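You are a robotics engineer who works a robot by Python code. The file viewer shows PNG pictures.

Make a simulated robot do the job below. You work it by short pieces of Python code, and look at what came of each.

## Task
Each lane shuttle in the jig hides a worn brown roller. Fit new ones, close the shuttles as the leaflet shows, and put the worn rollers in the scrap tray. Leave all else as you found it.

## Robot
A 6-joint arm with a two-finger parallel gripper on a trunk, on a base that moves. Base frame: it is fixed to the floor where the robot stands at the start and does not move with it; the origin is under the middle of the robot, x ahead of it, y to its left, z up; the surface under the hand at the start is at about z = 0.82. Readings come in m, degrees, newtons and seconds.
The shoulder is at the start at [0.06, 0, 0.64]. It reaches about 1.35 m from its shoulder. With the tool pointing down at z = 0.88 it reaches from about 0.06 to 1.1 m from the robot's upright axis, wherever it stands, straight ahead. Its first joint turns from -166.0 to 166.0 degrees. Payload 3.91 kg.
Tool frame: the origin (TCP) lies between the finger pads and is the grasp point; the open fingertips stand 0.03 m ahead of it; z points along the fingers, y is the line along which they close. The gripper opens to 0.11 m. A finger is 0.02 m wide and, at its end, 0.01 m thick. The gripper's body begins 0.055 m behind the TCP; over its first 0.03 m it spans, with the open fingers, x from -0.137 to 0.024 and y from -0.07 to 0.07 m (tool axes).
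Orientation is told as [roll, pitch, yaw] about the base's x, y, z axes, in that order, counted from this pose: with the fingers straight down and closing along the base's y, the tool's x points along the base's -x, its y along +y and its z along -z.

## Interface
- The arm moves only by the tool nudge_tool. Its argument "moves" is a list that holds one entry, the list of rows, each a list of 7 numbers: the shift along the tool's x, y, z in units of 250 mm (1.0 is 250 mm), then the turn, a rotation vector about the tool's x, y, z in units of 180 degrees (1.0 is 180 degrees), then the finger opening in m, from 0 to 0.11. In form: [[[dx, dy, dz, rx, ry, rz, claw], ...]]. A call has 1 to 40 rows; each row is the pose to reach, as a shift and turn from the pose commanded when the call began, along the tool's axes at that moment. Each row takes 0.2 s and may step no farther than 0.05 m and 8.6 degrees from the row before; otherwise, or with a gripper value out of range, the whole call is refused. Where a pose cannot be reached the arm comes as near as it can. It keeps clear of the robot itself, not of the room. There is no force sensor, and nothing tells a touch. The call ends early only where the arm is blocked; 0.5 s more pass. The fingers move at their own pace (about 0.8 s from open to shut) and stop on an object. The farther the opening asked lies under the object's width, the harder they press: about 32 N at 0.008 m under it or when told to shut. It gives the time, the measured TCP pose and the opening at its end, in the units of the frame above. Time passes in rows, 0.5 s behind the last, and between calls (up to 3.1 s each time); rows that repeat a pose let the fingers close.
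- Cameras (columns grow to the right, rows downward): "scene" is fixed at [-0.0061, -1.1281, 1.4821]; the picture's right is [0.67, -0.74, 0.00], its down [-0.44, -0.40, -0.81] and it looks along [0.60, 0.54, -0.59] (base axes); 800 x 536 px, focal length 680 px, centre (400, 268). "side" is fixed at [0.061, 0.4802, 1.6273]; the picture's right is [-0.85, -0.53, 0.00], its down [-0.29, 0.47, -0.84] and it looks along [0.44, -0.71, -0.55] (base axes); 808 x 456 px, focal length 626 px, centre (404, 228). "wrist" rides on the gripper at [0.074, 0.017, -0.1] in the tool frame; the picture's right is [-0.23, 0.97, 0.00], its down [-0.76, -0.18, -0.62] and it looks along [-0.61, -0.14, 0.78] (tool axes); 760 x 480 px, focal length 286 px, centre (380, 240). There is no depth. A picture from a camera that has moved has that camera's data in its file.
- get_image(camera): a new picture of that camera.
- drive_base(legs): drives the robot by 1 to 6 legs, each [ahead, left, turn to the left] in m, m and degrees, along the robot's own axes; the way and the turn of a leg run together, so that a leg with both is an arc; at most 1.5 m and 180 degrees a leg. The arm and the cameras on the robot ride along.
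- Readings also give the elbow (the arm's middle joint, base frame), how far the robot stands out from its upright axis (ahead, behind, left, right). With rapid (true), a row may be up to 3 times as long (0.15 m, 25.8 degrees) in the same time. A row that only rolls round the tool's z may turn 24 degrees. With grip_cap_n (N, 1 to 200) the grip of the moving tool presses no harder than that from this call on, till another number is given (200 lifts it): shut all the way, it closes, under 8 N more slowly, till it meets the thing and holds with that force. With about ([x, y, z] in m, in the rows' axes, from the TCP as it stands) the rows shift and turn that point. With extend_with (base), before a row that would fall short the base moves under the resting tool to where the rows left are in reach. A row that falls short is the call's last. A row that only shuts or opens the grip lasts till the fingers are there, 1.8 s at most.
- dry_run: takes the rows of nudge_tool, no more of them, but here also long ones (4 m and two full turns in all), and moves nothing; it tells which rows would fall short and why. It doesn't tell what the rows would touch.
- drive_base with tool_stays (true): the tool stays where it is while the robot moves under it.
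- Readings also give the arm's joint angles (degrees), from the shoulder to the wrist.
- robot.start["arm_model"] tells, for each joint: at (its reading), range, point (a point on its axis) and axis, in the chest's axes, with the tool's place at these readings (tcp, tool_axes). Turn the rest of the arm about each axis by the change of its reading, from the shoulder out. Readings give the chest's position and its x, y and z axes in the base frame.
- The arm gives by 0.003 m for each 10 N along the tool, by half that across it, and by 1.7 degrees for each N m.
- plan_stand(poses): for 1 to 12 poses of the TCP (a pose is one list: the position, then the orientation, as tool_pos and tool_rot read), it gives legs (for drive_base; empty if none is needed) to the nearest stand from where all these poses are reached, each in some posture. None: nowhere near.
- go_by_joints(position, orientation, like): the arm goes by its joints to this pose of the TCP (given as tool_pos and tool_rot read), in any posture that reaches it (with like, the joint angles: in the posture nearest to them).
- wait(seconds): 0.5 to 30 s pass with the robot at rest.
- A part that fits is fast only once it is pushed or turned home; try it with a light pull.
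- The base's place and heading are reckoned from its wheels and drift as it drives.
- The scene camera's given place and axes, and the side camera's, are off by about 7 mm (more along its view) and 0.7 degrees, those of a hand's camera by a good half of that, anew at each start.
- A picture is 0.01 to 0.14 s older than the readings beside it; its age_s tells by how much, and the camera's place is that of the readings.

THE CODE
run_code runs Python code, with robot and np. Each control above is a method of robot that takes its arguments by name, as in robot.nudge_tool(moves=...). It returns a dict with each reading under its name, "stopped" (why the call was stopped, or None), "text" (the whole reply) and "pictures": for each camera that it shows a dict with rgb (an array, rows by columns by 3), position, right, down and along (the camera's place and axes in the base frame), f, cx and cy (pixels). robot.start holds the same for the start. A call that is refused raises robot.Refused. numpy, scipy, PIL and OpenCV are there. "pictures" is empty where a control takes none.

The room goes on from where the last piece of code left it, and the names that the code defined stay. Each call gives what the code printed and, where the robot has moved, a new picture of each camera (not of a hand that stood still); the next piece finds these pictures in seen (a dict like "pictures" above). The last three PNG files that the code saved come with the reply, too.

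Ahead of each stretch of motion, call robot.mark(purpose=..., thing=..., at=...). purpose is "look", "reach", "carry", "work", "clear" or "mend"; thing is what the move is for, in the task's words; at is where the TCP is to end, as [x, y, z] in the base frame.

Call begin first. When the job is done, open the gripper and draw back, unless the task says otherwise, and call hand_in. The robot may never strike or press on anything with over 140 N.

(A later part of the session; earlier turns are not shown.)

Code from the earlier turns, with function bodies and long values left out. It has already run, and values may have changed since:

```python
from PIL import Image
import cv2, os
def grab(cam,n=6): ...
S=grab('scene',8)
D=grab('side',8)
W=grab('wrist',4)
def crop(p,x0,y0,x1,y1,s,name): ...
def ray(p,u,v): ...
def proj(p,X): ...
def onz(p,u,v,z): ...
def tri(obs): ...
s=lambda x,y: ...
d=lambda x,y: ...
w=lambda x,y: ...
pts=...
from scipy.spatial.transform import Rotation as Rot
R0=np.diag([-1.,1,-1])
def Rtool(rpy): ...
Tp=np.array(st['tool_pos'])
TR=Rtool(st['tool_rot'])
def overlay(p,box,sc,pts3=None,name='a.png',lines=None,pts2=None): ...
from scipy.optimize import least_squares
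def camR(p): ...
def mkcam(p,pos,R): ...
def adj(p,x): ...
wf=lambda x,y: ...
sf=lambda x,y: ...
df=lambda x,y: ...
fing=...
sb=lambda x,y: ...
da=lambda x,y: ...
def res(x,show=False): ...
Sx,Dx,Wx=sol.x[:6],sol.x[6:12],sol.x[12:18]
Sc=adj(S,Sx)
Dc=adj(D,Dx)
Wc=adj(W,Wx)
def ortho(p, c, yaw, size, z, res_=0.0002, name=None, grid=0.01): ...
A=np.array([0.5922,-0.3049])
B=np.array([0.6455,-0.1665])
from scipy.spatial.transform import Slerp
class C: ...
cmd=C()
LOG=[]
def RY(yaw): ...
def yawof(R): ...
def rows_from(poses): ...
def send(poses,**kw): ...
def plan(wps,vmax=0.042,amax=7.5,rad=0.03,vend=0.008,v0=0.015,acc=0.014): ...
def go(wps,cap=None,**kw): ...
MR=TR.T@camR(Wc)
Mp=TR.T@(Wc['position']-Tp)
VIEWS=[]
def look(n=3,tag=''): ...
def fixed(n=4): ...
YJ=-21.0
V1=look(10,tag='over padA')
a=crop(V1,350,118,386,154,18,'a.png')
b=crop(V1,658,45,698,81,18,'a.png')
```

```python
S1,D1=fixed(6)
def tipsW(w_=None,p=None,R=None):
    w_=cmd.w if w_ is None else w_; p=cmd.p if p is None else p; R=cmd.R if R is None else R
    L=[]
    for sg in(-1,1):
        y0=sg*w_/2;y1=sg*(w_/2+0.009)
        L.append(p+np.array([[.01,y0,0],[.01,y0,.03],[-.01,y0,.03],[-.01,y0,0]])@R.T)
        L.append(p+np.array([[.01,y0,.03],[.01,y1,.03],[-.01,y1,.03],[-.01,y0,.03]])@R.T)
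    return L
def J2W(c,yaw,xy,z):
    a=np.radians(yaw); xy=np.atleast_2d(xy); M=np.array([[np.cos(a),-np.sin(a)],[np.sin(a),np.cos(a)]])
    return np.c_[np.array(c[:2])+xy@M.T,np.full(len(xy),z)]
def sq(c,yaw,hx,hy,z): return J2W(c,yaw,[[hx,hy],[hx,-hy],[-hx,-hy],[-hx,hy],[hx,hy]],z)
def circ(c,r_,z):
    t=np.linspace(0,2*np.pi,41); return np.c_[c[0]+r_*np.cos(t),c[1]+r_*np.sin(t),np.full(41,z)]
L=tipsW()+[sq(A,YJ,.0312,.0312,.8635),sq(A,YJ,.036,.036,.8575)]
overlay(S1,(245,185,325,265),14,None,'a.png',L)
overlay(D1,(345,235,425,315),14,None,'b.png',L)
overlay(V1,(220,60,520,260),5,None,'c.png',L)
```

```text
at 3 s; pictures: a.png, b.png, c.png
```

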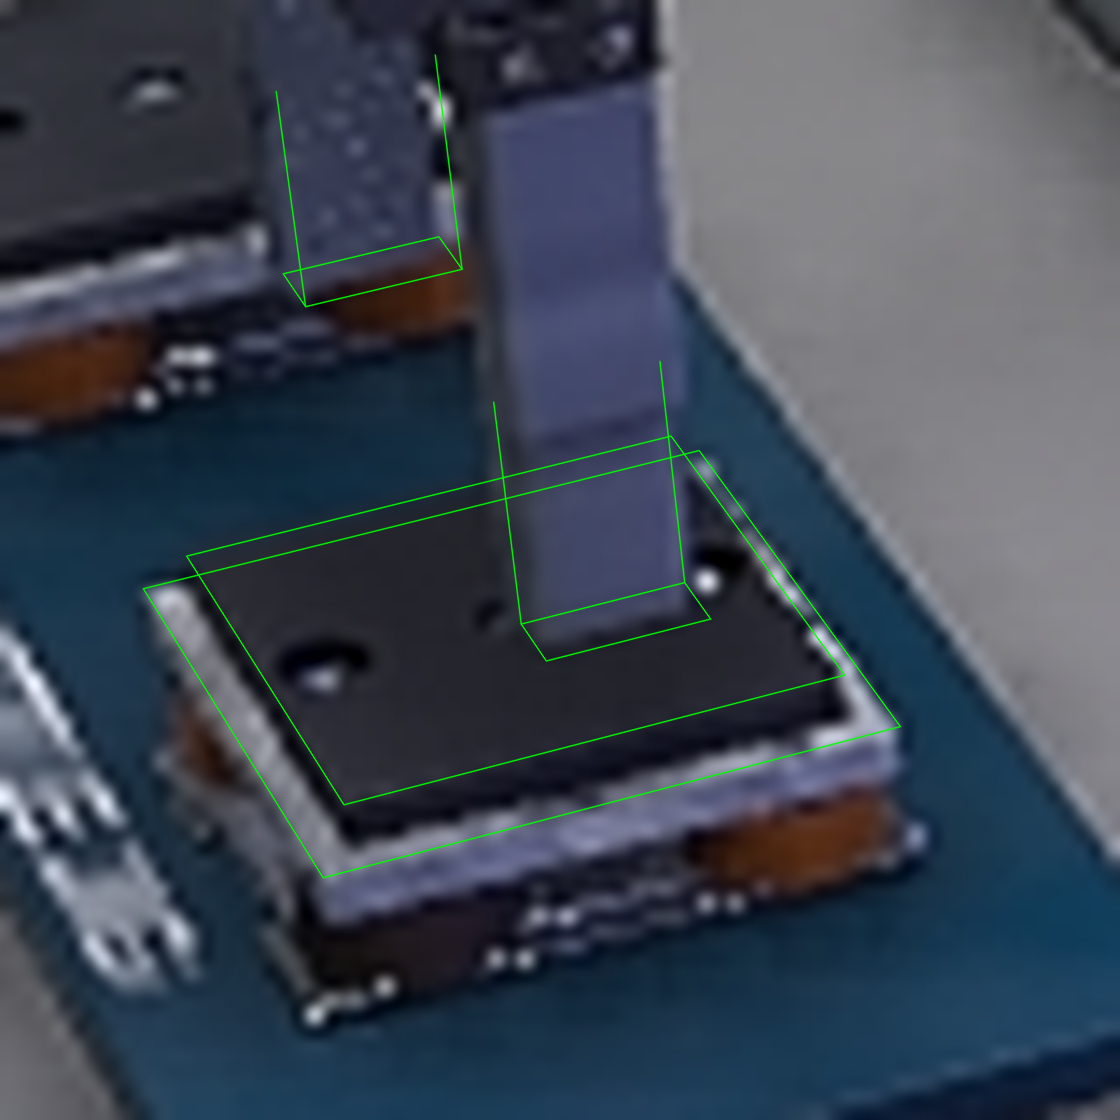

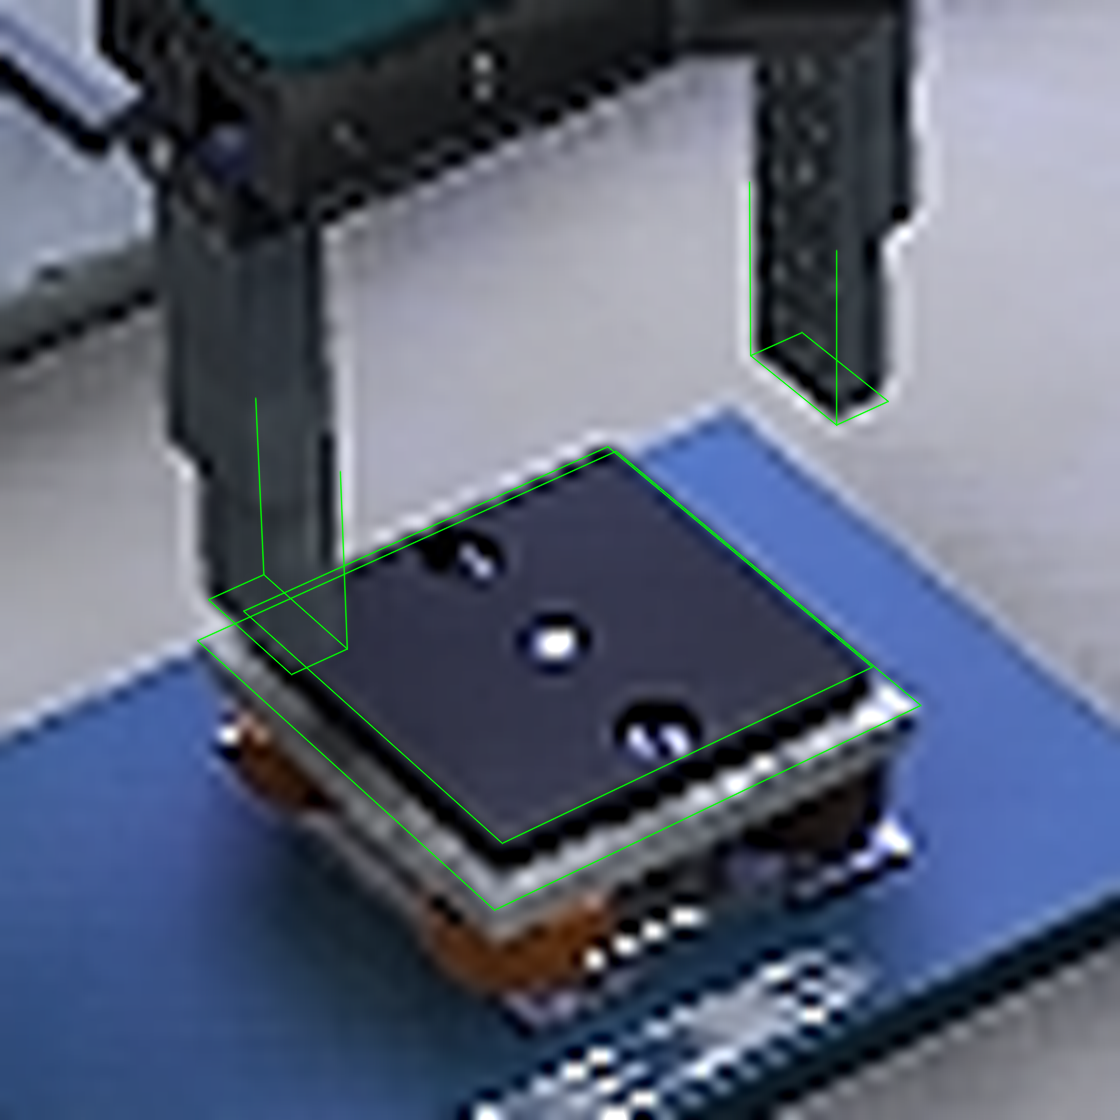

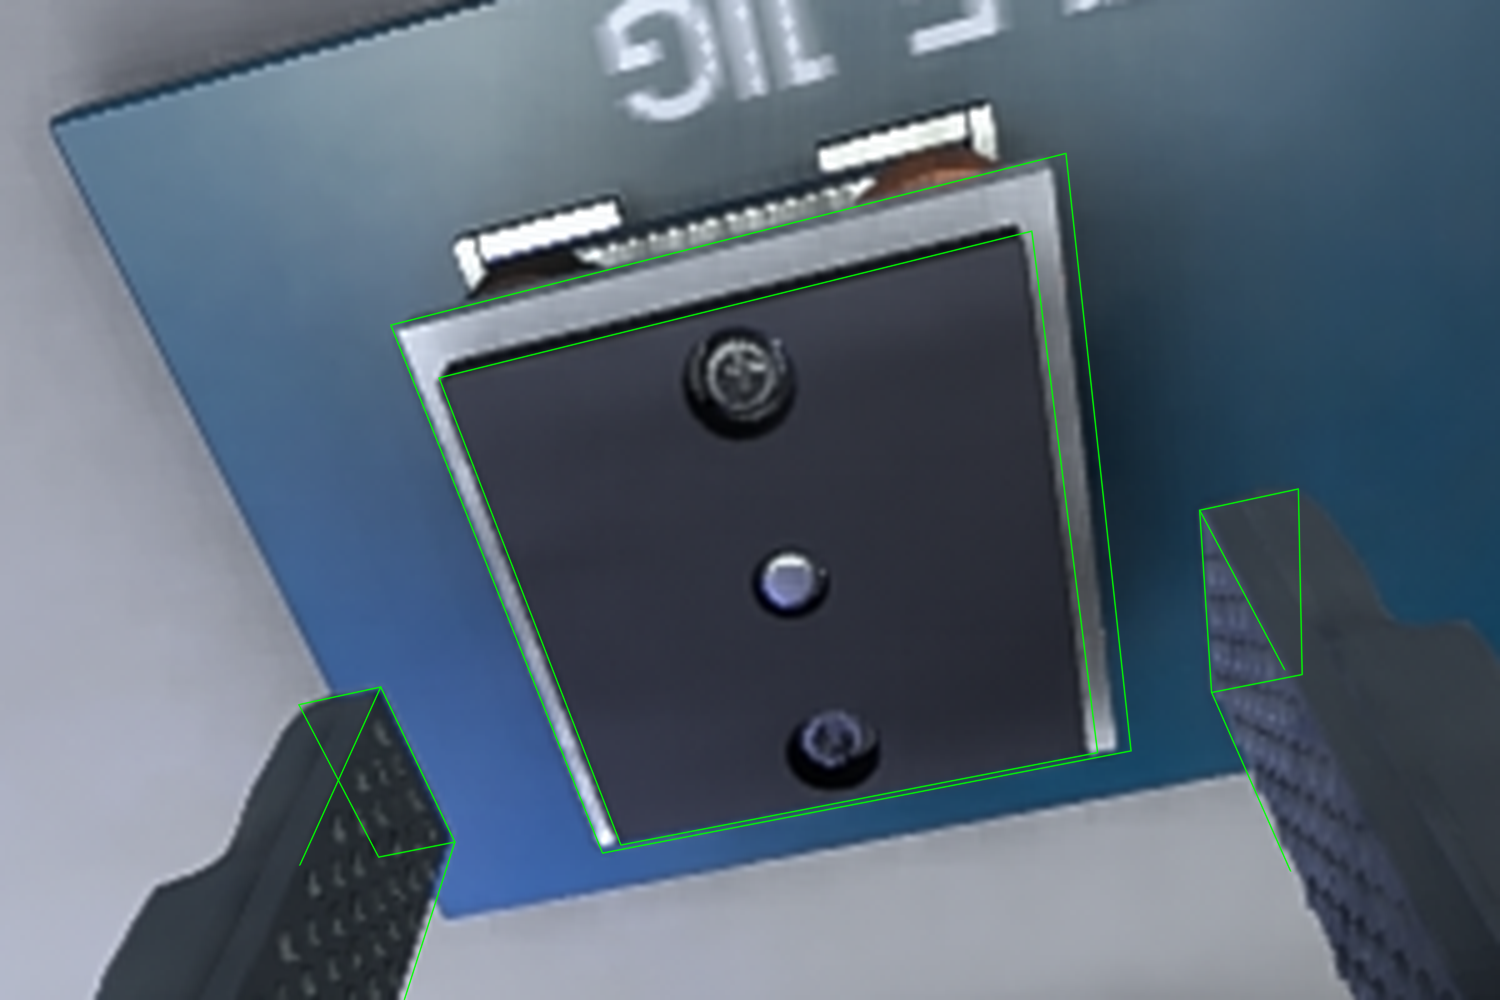

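```python
from scipy.ndimage import map_coordinates, gaussian_filter
def seg(a,b,n=14,m=0.08):
    t=np.linspace(m,1-m,n)[:,None]; a=np.array(a,float);b=np.array(b,float); X=a+(b-a)*t
    return X,np.tile((b-a)/np.linalg.norm(b-a),(n,1))
def arc(c,r_,z,a0=0,a1=360,n=24):
    t=np.radians(np.linspace(a0,a1,n,endpoint=(a1-a0)<360)); 
    return np.c_[c[0]+r_*np.cos(t),c[1]+r_*np.sin(t),np.full(n,z)],np.c_[-np.sin(t),np.cos(t),np.zeros(n)]
def find_edges(p,X,T,rng=2.0,sign=0,thr=4):
    img=p['rgb'].astype(np.float32)
    q=proj(p,X); t=proj(p,X+T*1e-4)-q; t/=np.linalg.norm(t,axis=1)[:,None]; nrm=np.c_[-t[:,1],t[:,0]]
    s_=np.arange(-rng-0.5,rng+0.51,0.1); tt=np.array([-1,-.5,0,.5,1])
    G=q[:,None,None,:]+s_[None,:,None,None]*nrm[:,None,None,:]+tt[None,None,:,None]*t[:,None,None,:]-0.5
    if '_sp' not in p or p['_sp'][0] is not p['rgb']:
        from scipy.ndimage import spline_filter
        p['_sp']=(p['rgb'],[spline_filter(img[...,c]) for c in range(3)])
    prof=np.stack([map_coordinates(p['_sp'][1][c],[G[...,1],G[...,0]],order=3,prefilter=False).mean(2) for c in range(3)],-1)
    g=prof[:,10:]-prof[:,:-10]; sc=s_[5:-5]
    m=np.linalg.norm(g,axis=2)/1.73 if sign==0 else sign*g.mean(2)
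    k=m.argmax(1); ok=(k>0)&(k<len(sc)-1)&(m.max(1)>thr)
    H,W_=img.shape[:2]; ok&=(q[:,0]>3)&(q[:,0]<W_-3)&(q[:,1]>3)&(q[:,1]<H-3)
    return q+sc[k][:,None]*nrm,nrm,ok
def fit(model,par,free,sig=None,rngs=(3,2,1.5,1.2),extra=None,verbose=True,fs=0.3):
    """model(par)-> list of (cam,X,T[,sign]); par dict of floats"""
    par=dict(par); p0=dict(par)
    for rng in rngs:
        E=[find_edges(e[0],e[1],e[2],rng,e[3] if len(e)>3 else 0) for e in model(par)]
        def rs(x):
            q=dict(par); q.update(zip(free,x))
            r=[(((proj(e[0],e[1])-u)*n).sum(1)[ok])/fs for e,(u,n,ok) in zip(model(q),E)]
            if sig: r.append(np.array([(q[k]-p0[k])/s for k,s in sig.items()]))
            if extra: r.append(extra(q))
            return np.concatenate(r)
        so=least_squares(rs,[par[k] for k in free],loss='soft_l1',x_scale='jac')
        par.update(zip(free,so.x))
    if verbose:
        sd=np.sqrt(np.diag(np.linalg.pinv(so.jac.T@so.jac)))
        print('n',len(so.fun),'med px',np.median(abs(so.fun))*fs); print({k:(round(float(par[k]),5),round(float(s),5)) for k,s in zip(free,sd)})
    par['_E']=E
    return par
def showfit(model,par,cam_i,box,sc,name):
    M=model(par); es=[(e,E) for e,E in zip(M,par['_E']) if e[0]['rgb'] is cam_i['rgb']]
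    overlay(es[0][0][0],box,sc,np.vstack([e[1] for e,_ in es]),name,None,np.vstack([E[0][E[2]] for _,E in es]))
def v6(q,n): return np.array([q[n+str(i)] for i in range(6)])
MR0=TR.T@camR(W); Mp0=TR.T@(W['position']-Tp)
def mount(x): return Mp0+MR0@x[:3], MR0@Rot.from_rotvec(x[3:]).as_matrix()
def wcam(v,tp,tR,mx):
    mp,mR=mount(mx); return mkcam(v,tp+tR@mp,tR@mR)
def fing_edges(tp,tR,w_,which='w'):
    F=lambda *a: tp+tR@np.array(a); h=w_/2
    return [seg(F(.01,-h,.03),F(-.01,-h,.03),8,.15),seg(F(-.01,-h,.03),F(-.01,-h,-.005),10,.1),seg(F(.01,-h,.03),F(.01,-h-.006,.03),3,.3),
            seg(F(.01,h,.03),F(-.01,h,.03),8,.15),seg(F(-.01,h,.03),F(-.01,h,-.005),10,.1),seg(F(.01,h,.03),F(.01,h+.006,.03),3,.3)]
def shuttle(q,n):
    c=(q[n+'x'],q[n+'y']); y=q[n+'a']; o={}
    P_=sq(c,y,q['hp'],q['hp'],q['zp']); T_=sq(c,y,q['ht'],q['ht'],q['zt']); Pb=sq(c,y,q['hp'],q['hp'],q['zt']);Tb=sq(c,y,q['ht'],q['ht'],q['zb'])
    for i,k in enumerate(['F','R','N','L']):
        o['p'+k]=seg(P_[i],P_[i+1]); o['t'+k]=seg(T_[i],T_[i+1]); o['pb'+k]=seg(Pb[i],Pb[i+1]); o['tb'+k]=seg(Tb[i],Tb[i+1])
    for k,dx,r_ in(('h1',-q['hs'],q['rh']),('h2',q['hs'],q['rh']),('hc',0,q['rc'])):
        o[k]=arc(J2W(c,y,[dx,0],0)[0],r_,q['zp'],n=16)
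    return o
def jig(q):
    Q=sq((q['jx'],q['jy']),q['ja'],q['jhx'],q['jhy'],q['jz'])
    return {'F':seg(Q[0],Q[1],30),'R':seg(Q[1],Q[2]),'N':seg(Q[2],Q[3],30),'L':seg(Q[3],Q[0]),'F1':seg(Q[0]*.6+Q[1]*.4,Q[1],16),'N1':seg(Q[2],Q[2]*.5+Q[3]*.5,16)}
for p_ in (W,V1,S,D): find_edges(p_,*seg([.6,-.3,.8],[.6,-.2,.8]))
def pose1(q): 
    x=v6(q,'t'); return V1['tp']+x[:3], Rot.from_rotvec(x[3:]).as_matrix()@V1['tR']
def model(q):
    mx=v6(q,'m'); c0=wcam(W,Tp,TR,mx); t1,R1=pose1(q); c1=wcam(V1,t1,R1,mx); cs=adj(S,v6(q,'s')); cd=adj(D,v6(q,'d'))
    a,b,j=shuttle(q,'A'),shuttle(q,'B'),jig(q); E=[]
    E+=[(c0,*e) for e in fing_edges(Tp,TR,0.11)]+[(c1,*e) for e in fing_edges(t1,R1,0.082)]
    E+=[(c0,*a[k]) for k in['pF','pR','pL','tR','tL','pbN','h1','h2']]+[(c0,*b[k]) for k in['pF','pbR','pbN']]+[(c0,*j[k]) for k in['F1','R','N1']]
    E+=[(c1,*a[k]) for k in['pF','pR','pL','tR','tL','pbN','h1','h2','hc']]+[(c1,*b[k]) for k in['pF','pbR','pbN','pL','tR','h1','h2','hc']]+[(c1,*j[k]) for k in['F','R']]
    E+=[(cs,*o[k]) for o in(a,b) for k in['pL','pbN','pbR','tbR']]+[(cs,*j[k]) for k in['F','R','N']]
    E+=[(cd,*o[k]) for o in(a,b) for k in['pbN','pbL','pF']]+[(cd,*j[k]) for k in['F1','R','N','L']]
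    return E
q0=dict(Ax=A[0],Ay=A[1],Aa=YJ,Bx=B[0],By=B[1],Ba=YJ,hp=.031,ht=.0355,zp=.8635,zt=.8575,zb=.8515,hs=.0236,rh=.006,rc=.0045,jx=.6188,jy=-.2356,ja=YJ,jhx=.0606,jhy=.1476,jz=.8328)
for i in range(6): q0['m%d'%i]=Wx[i];q0['s%d'%i]=Sx[i];q0['d%d'%i]=Dx[i];q0['t%d'%i]=[-.0008,.001,.002,0,0,0][i]
def extra(q):
    cc={'s':adj(S,v6(q,'s')),'d':adj(D,v6(q,'d'))}
    r=[(proj(cc[k],Tp+TR@np.array(t))-uv)/0.5 for k,t,uv in fing if k!='w']
    for k in ['r1a','r1b','r3a','r4b','r6a','r6b','roll1','roll2','leafTL','table far corner']:
        r.append(np.ravel(tri2([(cc['s' if p is S else 'd'],u,v) for p,u,v in pts[k]]))/0.25)
    r+= [v6(q,'t')/[.0015,.0015,.0015,.003,.003,.003], v6(q,'m')/[.003,.003,.003,.005,.005,.005],v6(q,'s')/[.006,.006,.01,.01,.01,.01],v6(q,'d')/[.006,.006,.01,.01,.01,.01]]
    return np.concatenate(r)
def tri2(obs):
    X,_=tri(obs); return [proj(p,X)-[u,v] for p,u,v in obs]
Q=fit(model,q0,list(q0),extra=extra,rngs=(2,1.5,1.2))
showfit(model,Q,V1,(220,0,760,280),2.8,'a.png'); showfit(model,Q,W,(230,100,570,300),4.4,'b.png'); showfit(model,Q,S,(215,170,335,285),11,'c.png')
```

```text
n 943 med px 0.12652203281039226
{'Ax': (0.59381, 0.00049), 'Ay': (-0.30582, 0.00033), 'Aa': (-21.33688, 0.09019), 'Bx': (0.64808, 0.00067), 'By': (-0.16673, 0.00035), 'Ba': (-21.36799, 0.10017), 'hp': (0.03169, 0.0001), 'ht': (0.03593, 0.00011), 'zp': (0.86228, 0.00076), 'zt': (0.85565, 0.00078), 'zb': (0.84921, 0.00081), 'hs': (0.02385, 9e-05), 'rh': (0.00593, 3e-05), 'rc': (0.00435, 5e-05), 'jx': (0.60892, 0.00058), 'jy': (-0.26892, 0.00041), 'ja': (-21.56995, 0.09212), 'jhx': (0.06099, 0.00022), 'jhy': (0.11465, 0.00045), 'jz': (0.83082, 0.00089), 'm0': (-0.00011, 0.00027), 's0': (-0.00592, 0.00221), 'd0': (0.01174, 0.00296), 't0': (-0.00061, 0.00035), 'm1': (0.00029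, 0.00023), 's1': (-0.00315, 0.00136), 'd1': (0.00416, 0.00261), 't1': (0.00121, 0.00029), 'm2': (0.00322, 8e-05), 's2': (0.00256, 0.00448), 'd2': (-0.01267, 0.00379), 't2': (0.00226, 0.00034), 'm3': (-0.00069, 0.00159), 's3': (0.01847, 0.00144), 'd3': (-0.00887, 0.00209), 't3': (0.00058, 0.00128), 'm4': (-0.00667, 0.00172), 's4': (0.0018, 0.00193), 'd4': (-0.00498, 0.00254), 't4': (-0.00203, 0.00157), 'm5': (0.002, 0.00079), 's5': (0.00147, 0.00151), 'd5': (0.00521, 0.00138), 't5': (0.00187, 0.00099)}
at 3 s; pictures: a.png, b.png, c.png
```

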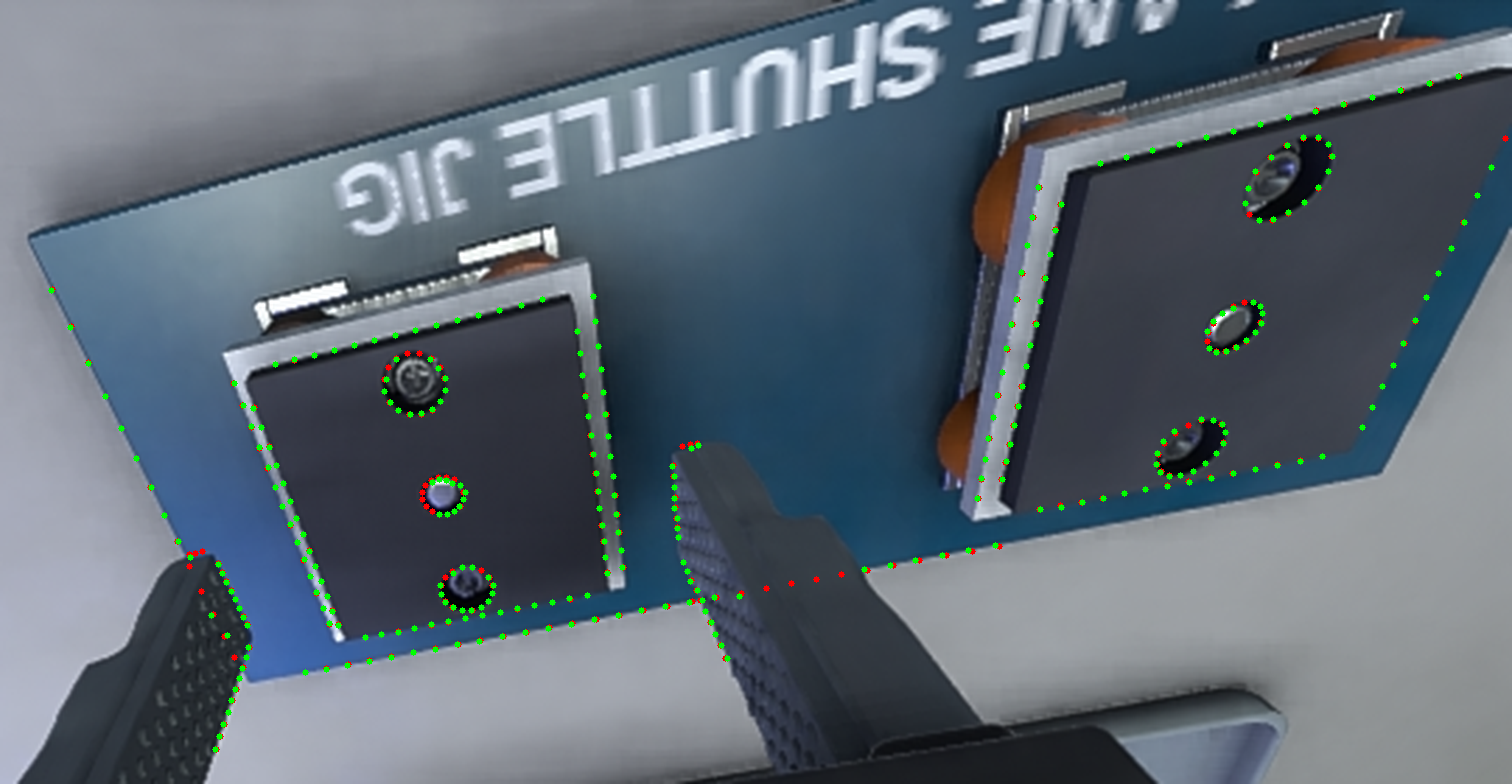

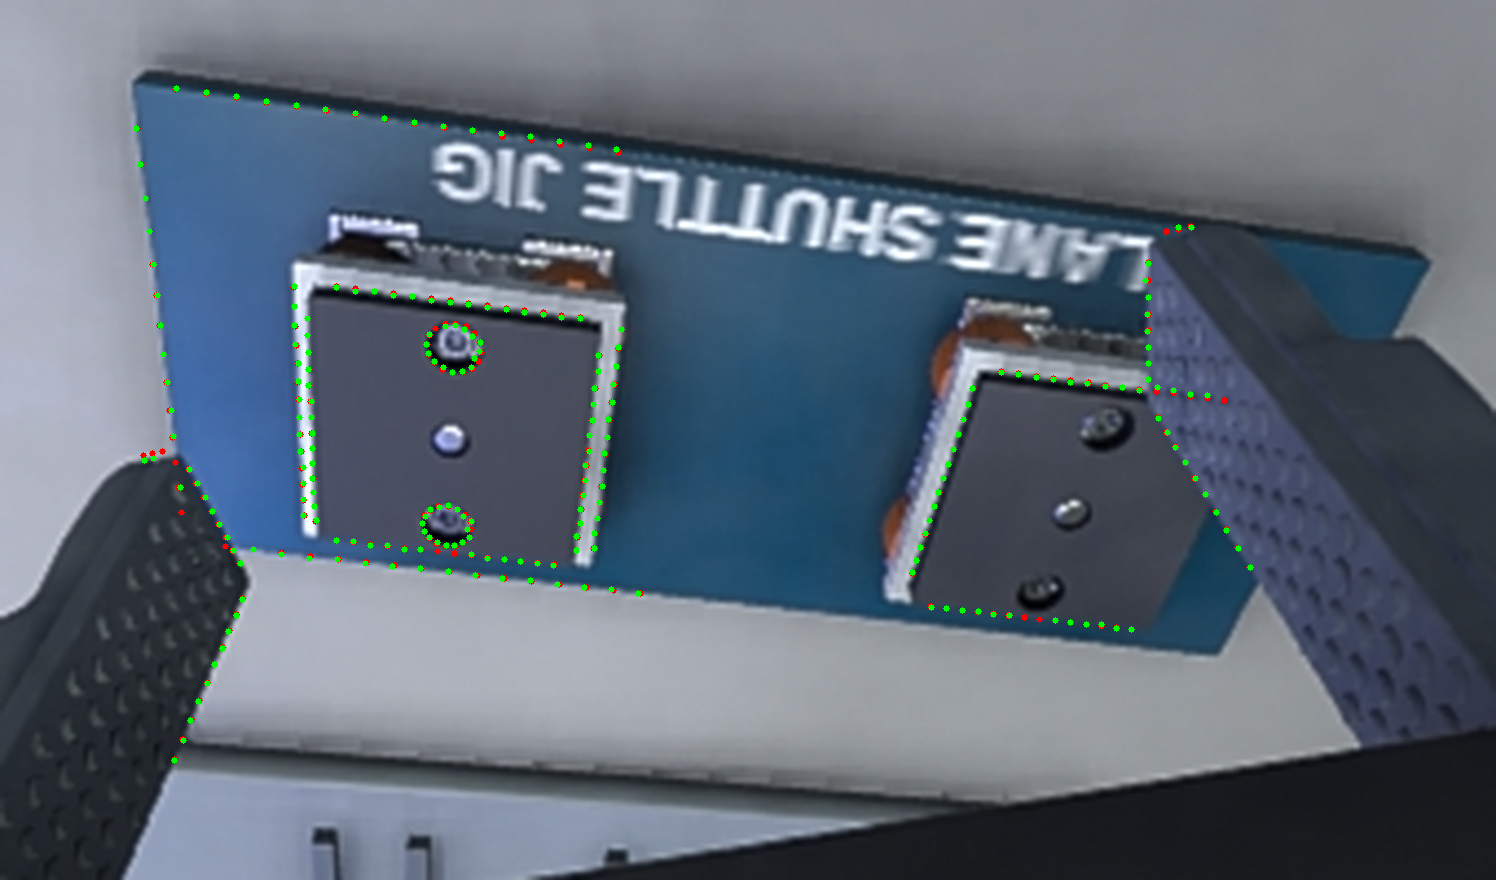

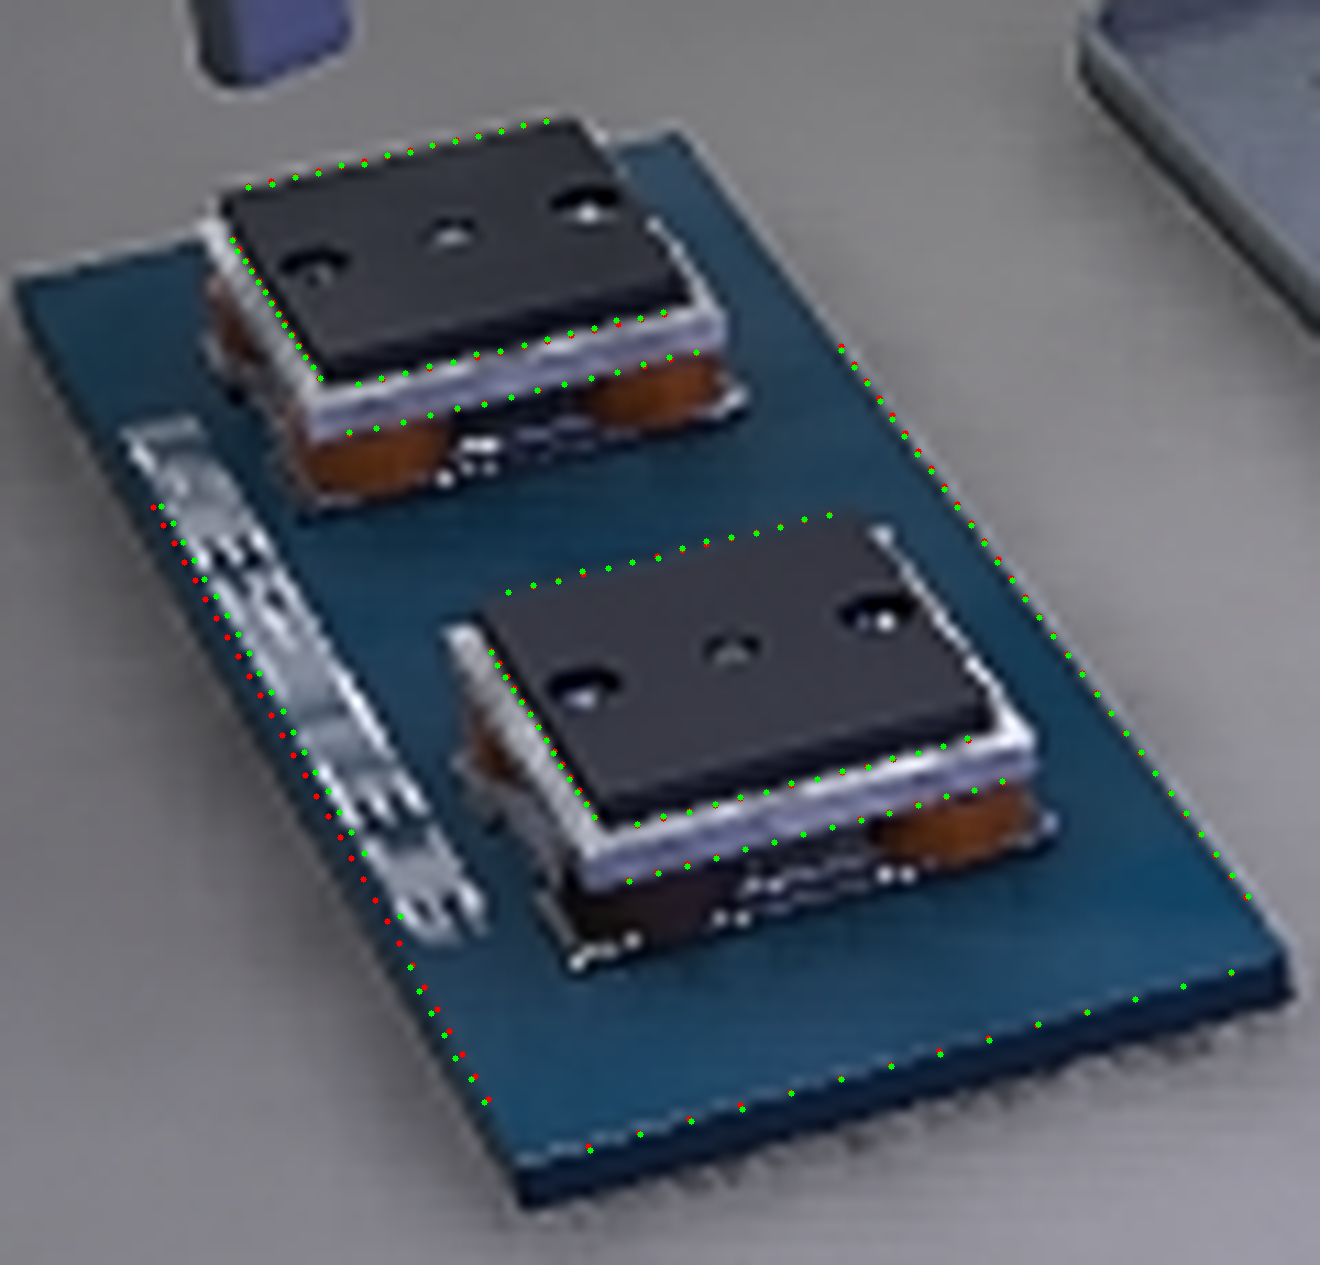

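```python
Wx=v6(Q,'m'); Mp,MR=mount(Wx); Sx=v6(Q,'s'); Dx=v6(Q,'d')
YJ=-21.4
r=go([([0.594,-0.3068,0.885],YJ,0.079)])
V2=look(tag='at padA'); S2,D2=fixed()
def fitshut(V,q,keys,free=('Ax','Ay','Aa','dz'),n='A',**kw):
    q=dict(q); q['dz']=0.; base={k:q[k] for k in('zp','zt','zb')}
    def m(q):
        q=dict(q)
        for k in base: q[k]=base[k]+q['dz']
        o=shuttle(q,n); return [(V,*o[k]) for k in keys]
    o=fit(m,q,list(free),**kw); o['_m']=m
    return o
q=dict(Q); q.update(Ax=.5944,Ay=-.307,zp=.860,zt=.8534,zb=.847)
q2=fitshut(V2,q,['pF','pR','pL','tR','tL','pbN','h1','h2','hc'])
showfit(q2['_m'],q2,V2,(250,80,520,280),5,'c.png')
L=tipsW()
overlay(S2,(245,200,325,280),14,None,'a.png',L)
overlay(D2,(345,245,425,325),14,None,'b.png',L)
```

```text
t 3.6 cmd [ 0.594  -0.3068  0.885 ] [  0.    0.  -21.4] err mm [0.2 1.9 0.9] rot [0.1, 0.2, -21.4] w 0.0788 stopped None
cam given in cmd tool frame [ 0.0748  0.0189 -0.1007] [ 0.03  0.02 -0.01]
n 126 med px 0.16628803249980473
{'Ax': (0.59472, 4e-05), 'Ay': (-0.30735, 3e-05), 'Aa': (-21.34053, 0.05966), 'dz': (0.00062, 8e-05)}
at 4 s; pictures: scene, wrist, side, c.png, a.png, b.png
```

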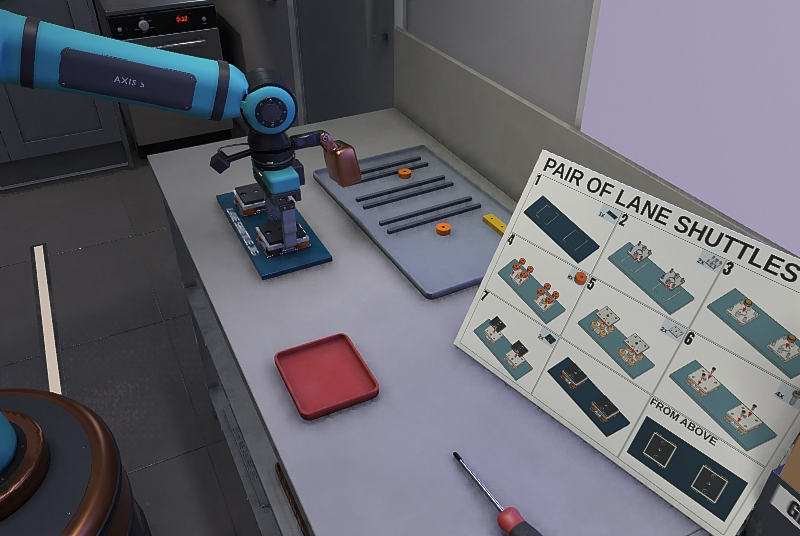

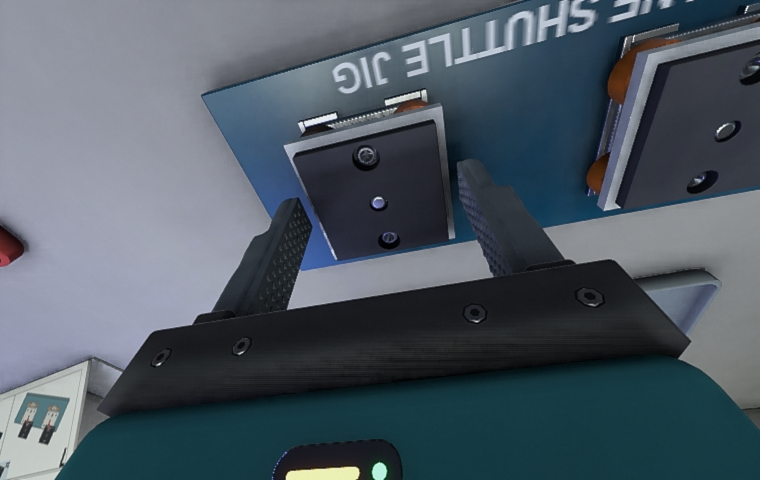

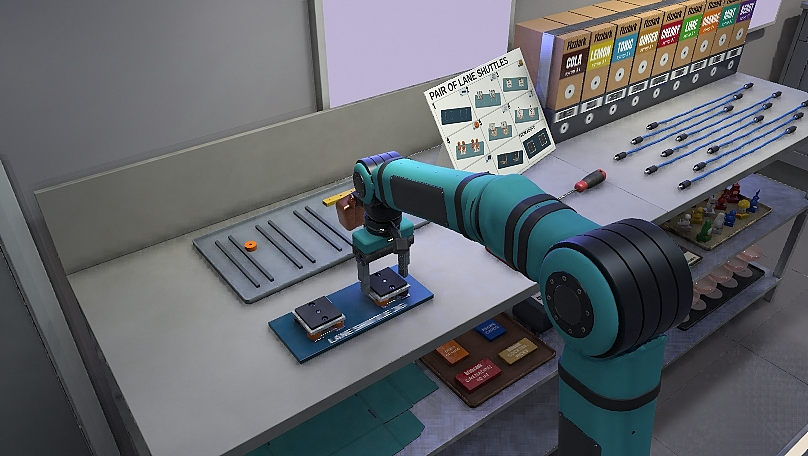

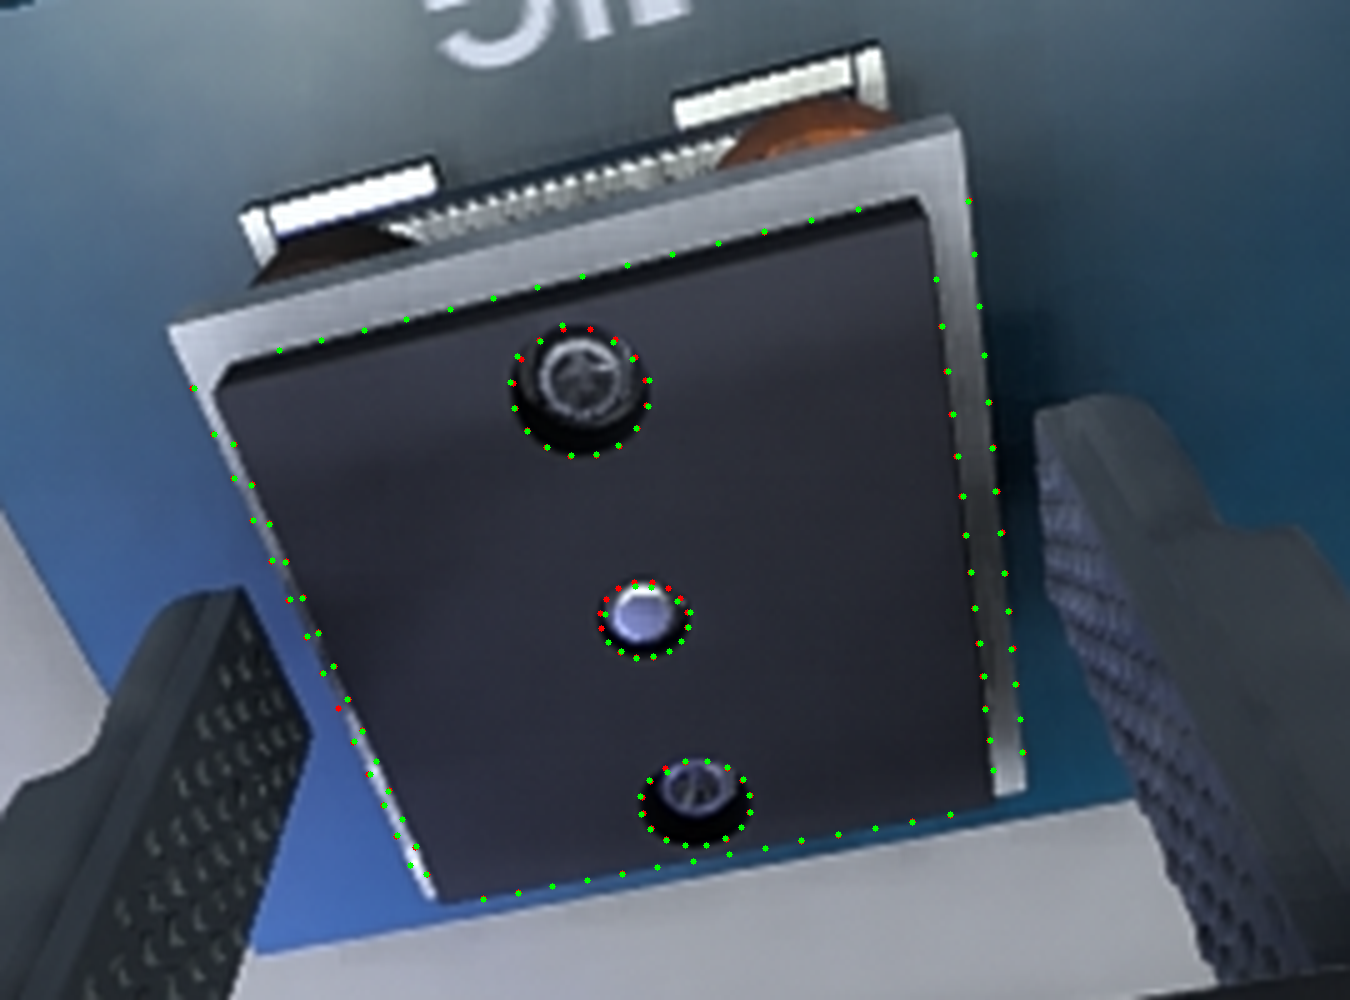

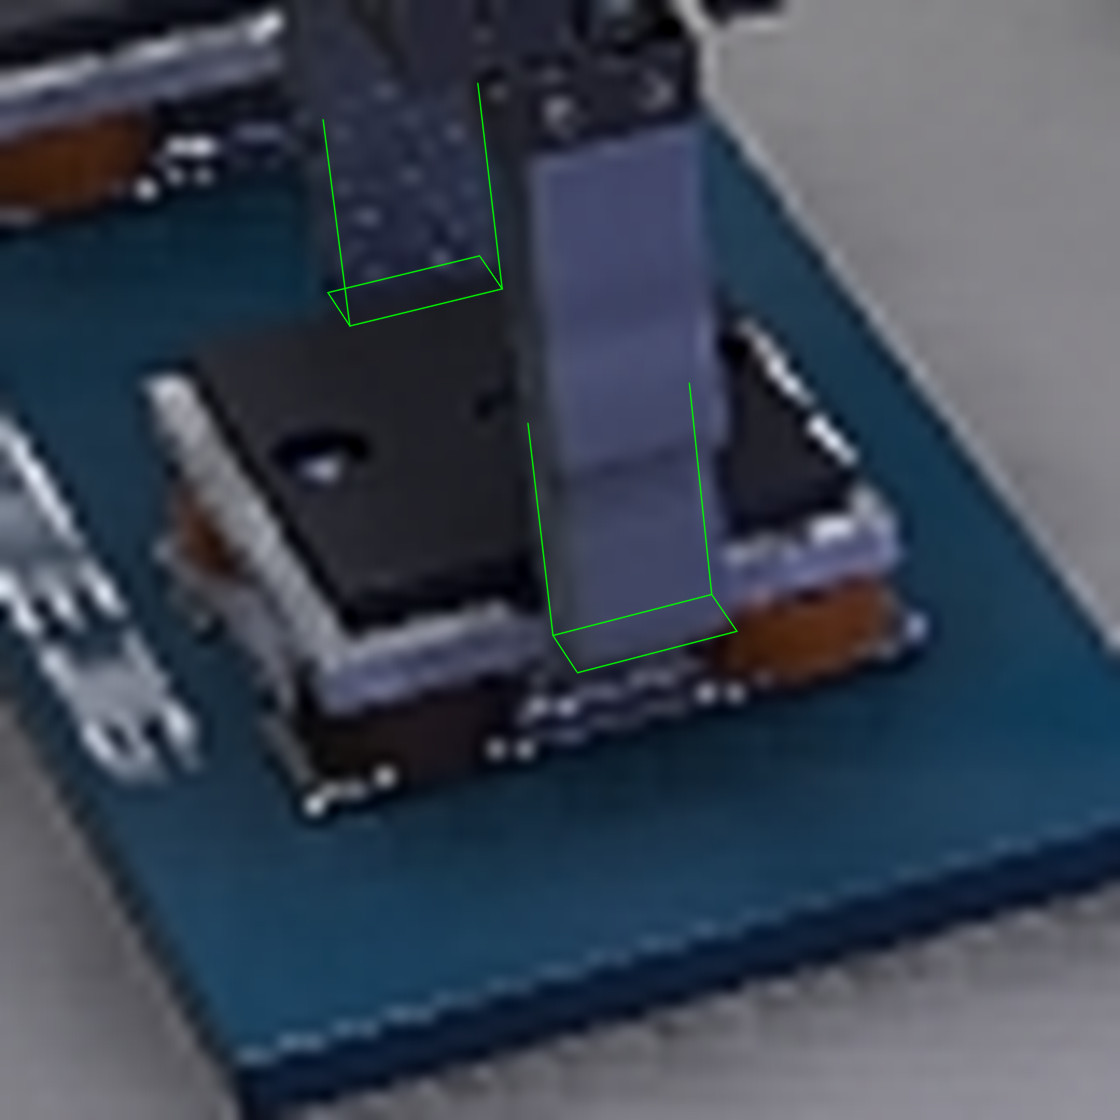

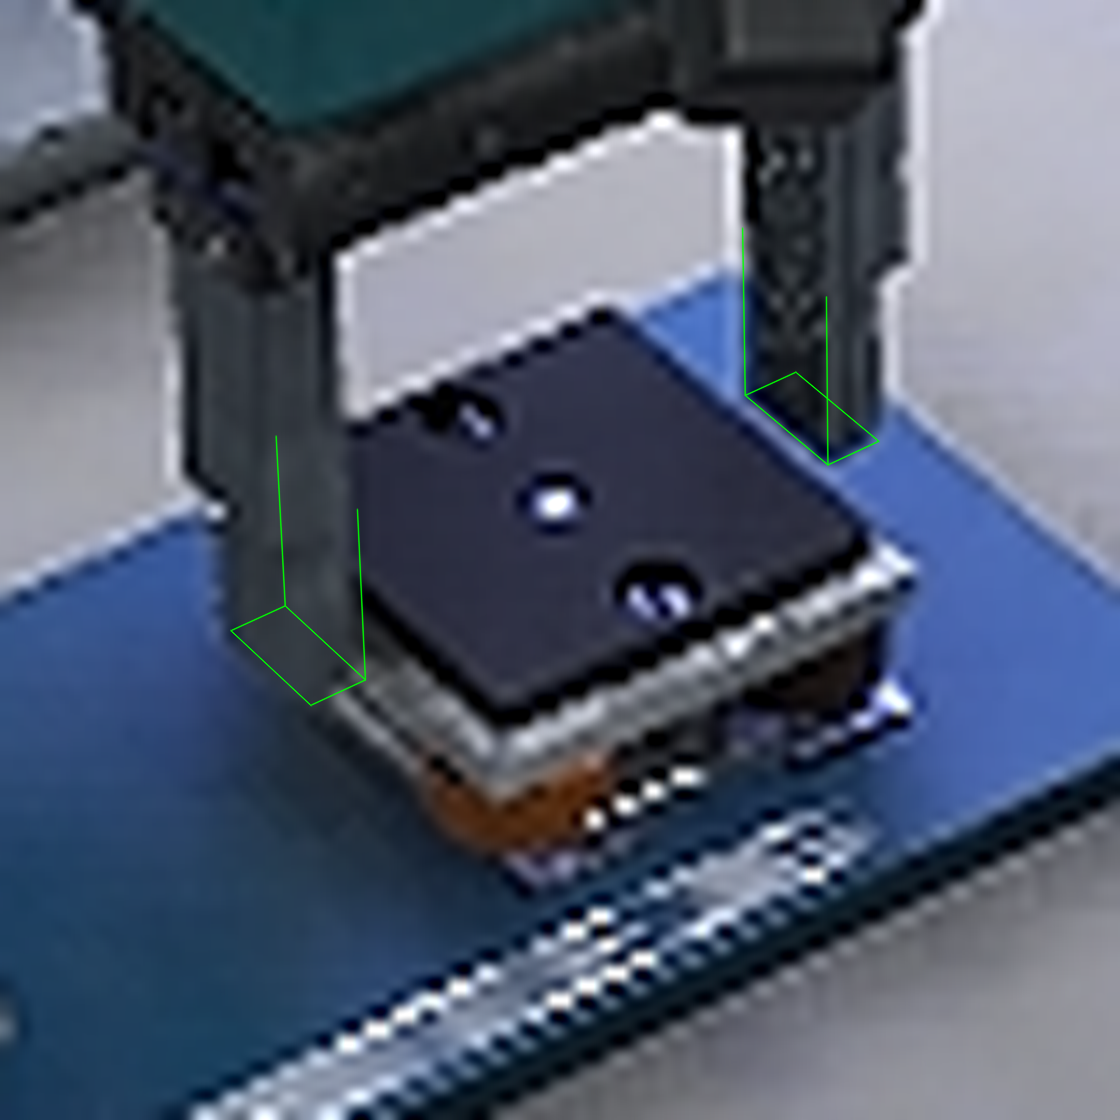

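```python
def grip(w_,cap=None,n=1):
    k={} if cap is None else dict(grip_cap_n=cap)
    return send([(cmd.p.copy(),cmd.R.copy(),w_)]*n,**k)
GP={}
GP['padA']=np.array([0.5947,-0.3073,0.8852])
r=send([(GP['padA'],RY(YJ),0.074),(GP['padA'],RY(YJ),0.054)]+[(GP['padA'],RY(YJ),0.054)]*3,grip_cap_n=18)
V3=look(tag='padA gripped')
if r['width']<0.066 and r['width']>0.057:
    robot.mark(purpose='carry',thing='black pad of the right shuttle',at=[0.786,-0.406,0.857])
    r=go([(GP['padA']+[0,0,0.012],None,None,0.005),(GP['padA']+[0,0,0.03],None,None)],v0=0.003)
    V4=look(tag='padA lifted')
    crop(V4,250,70,520,280,5,'b.png')
crop(V3,250,70,520,280,5,'a.png')
```

```text
t 9.7 cmd [ 0.5947 -0.3073  0.8852] [  0.    0.  -21.4] err mm [1.  2.9 1.7] rot [0.3, 0.0, -21.3] w 0.0672 stopped None
cam given in cmd tool frame [ 0.0746  0.0191 -0.1015] [-0.15 -0.1  -0.08]
at 10 s; pictures: scene, wrist, side, a.png
```

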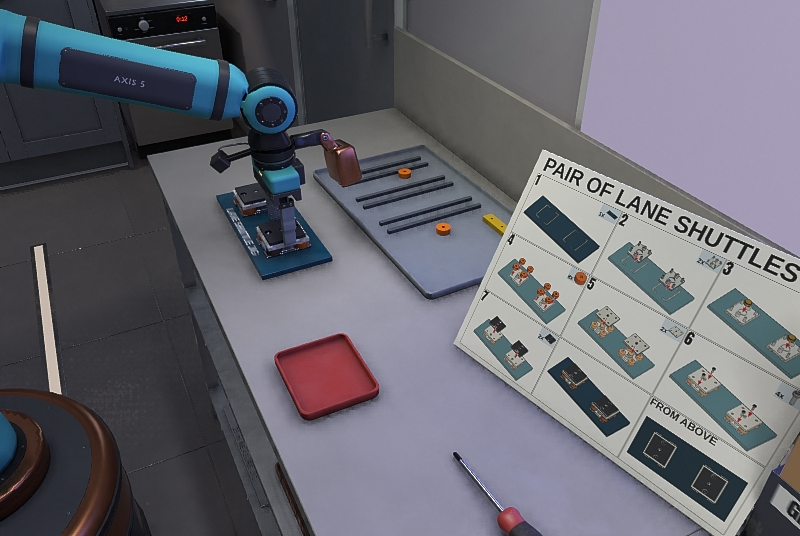

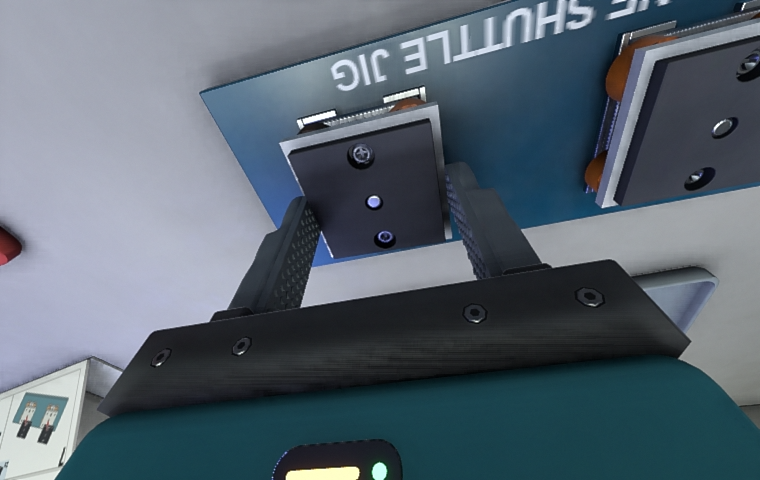

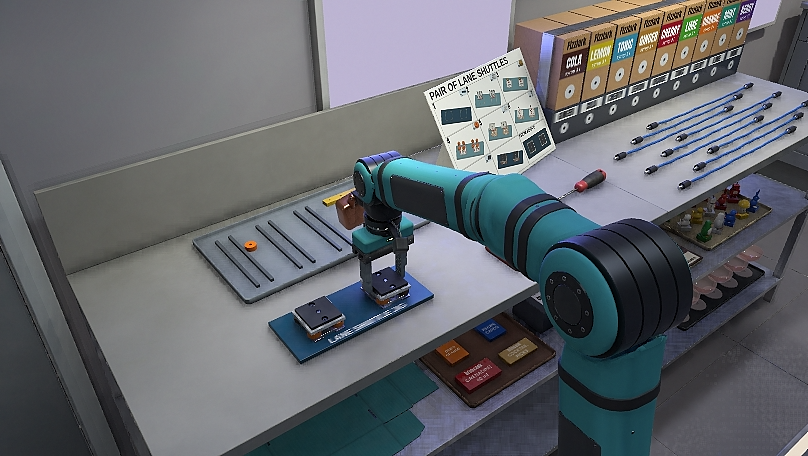

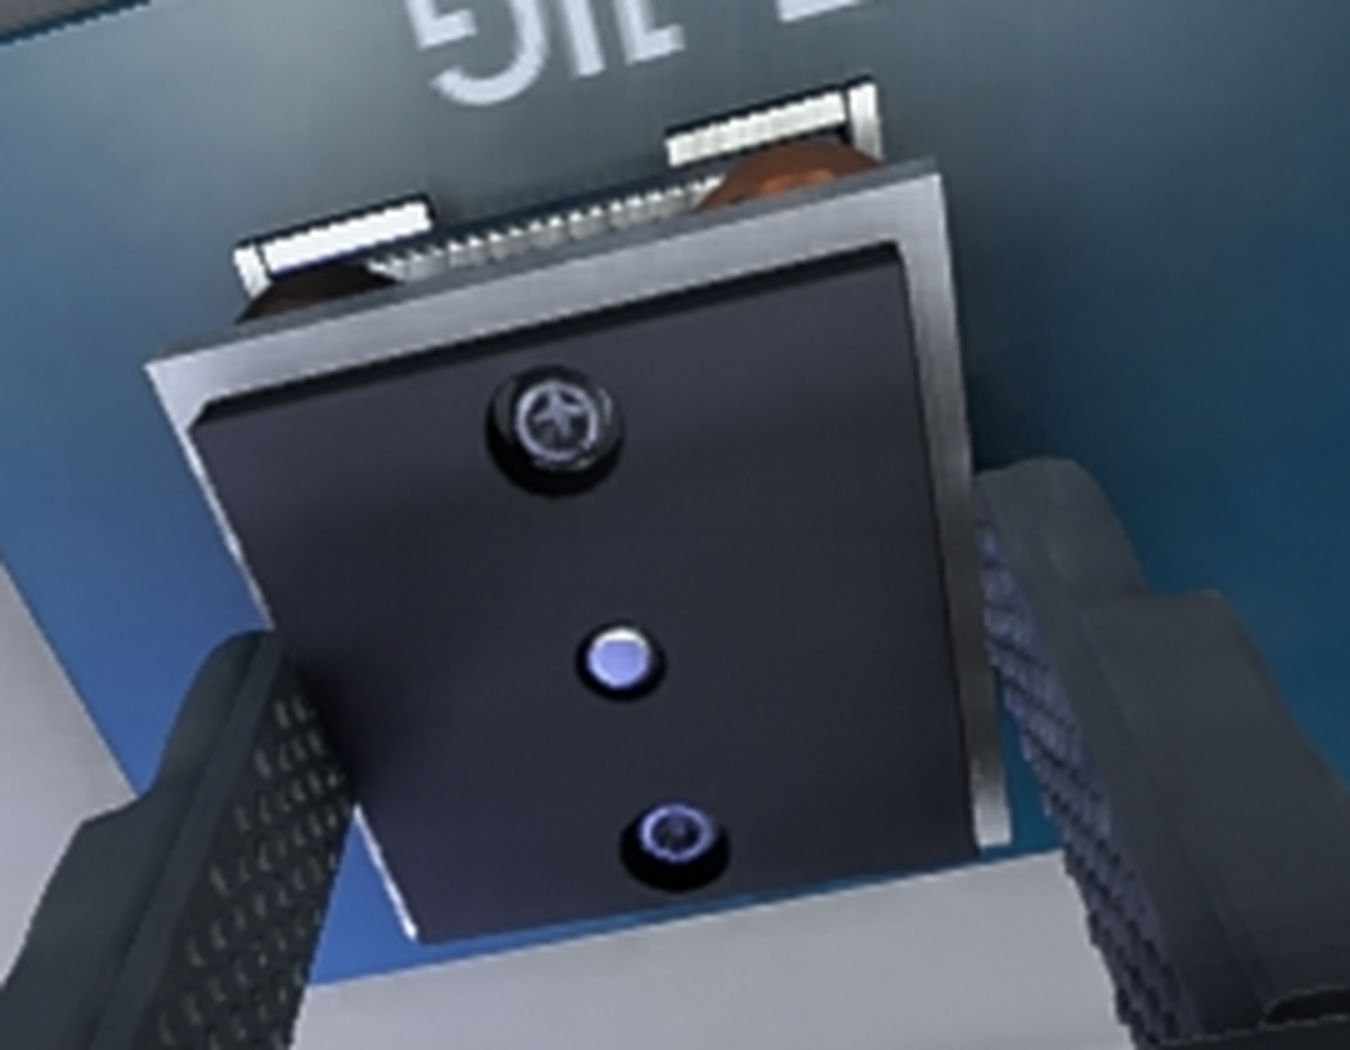

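```python
robot.mark(purpose='mend',thing='black pad of the right shuttle',at=[0.5947,-0.3073,0.8867])
p0=GP['padA'].copy(); GP['padA']=p0+[0,0,0.0015]
r=send([(p0,RY(YJ),0.073),(GP['padA'],RY(YJ),0.073),(GP['padA'],RY(YJ),0.054)],grip_cap_n=18)
V3=look(tag='padA gripped')
crop(V3,250,70,520,280,5,'a.png')
q3=fitshut(V3,q2,['pF','tR','tL','pbN','h1','h2'])
```

```text
t 15.8 cmd [ 0.5947 -0.3073  0.8867] [  0.    0.  -21.4] err mm [1.1 2.  0.3] rot [0.0, 0.1, -21.4] w 0.0673 stopped None
cam given in cmd tool frame [ 0.0757  0.018  -0.1007] [ 0.26 -0.03 -0.12]
n 46 med px 0.14676527628725441
{'Ax': (0.59456, 6e-05), 'Ay': (-0.30727, 0.0001), 'Aa': (-22.35827, 0.10269), 'dz': (0.00179, 0.00018)}
at 16 s; pictures: scene, wrist, side, a.png
```

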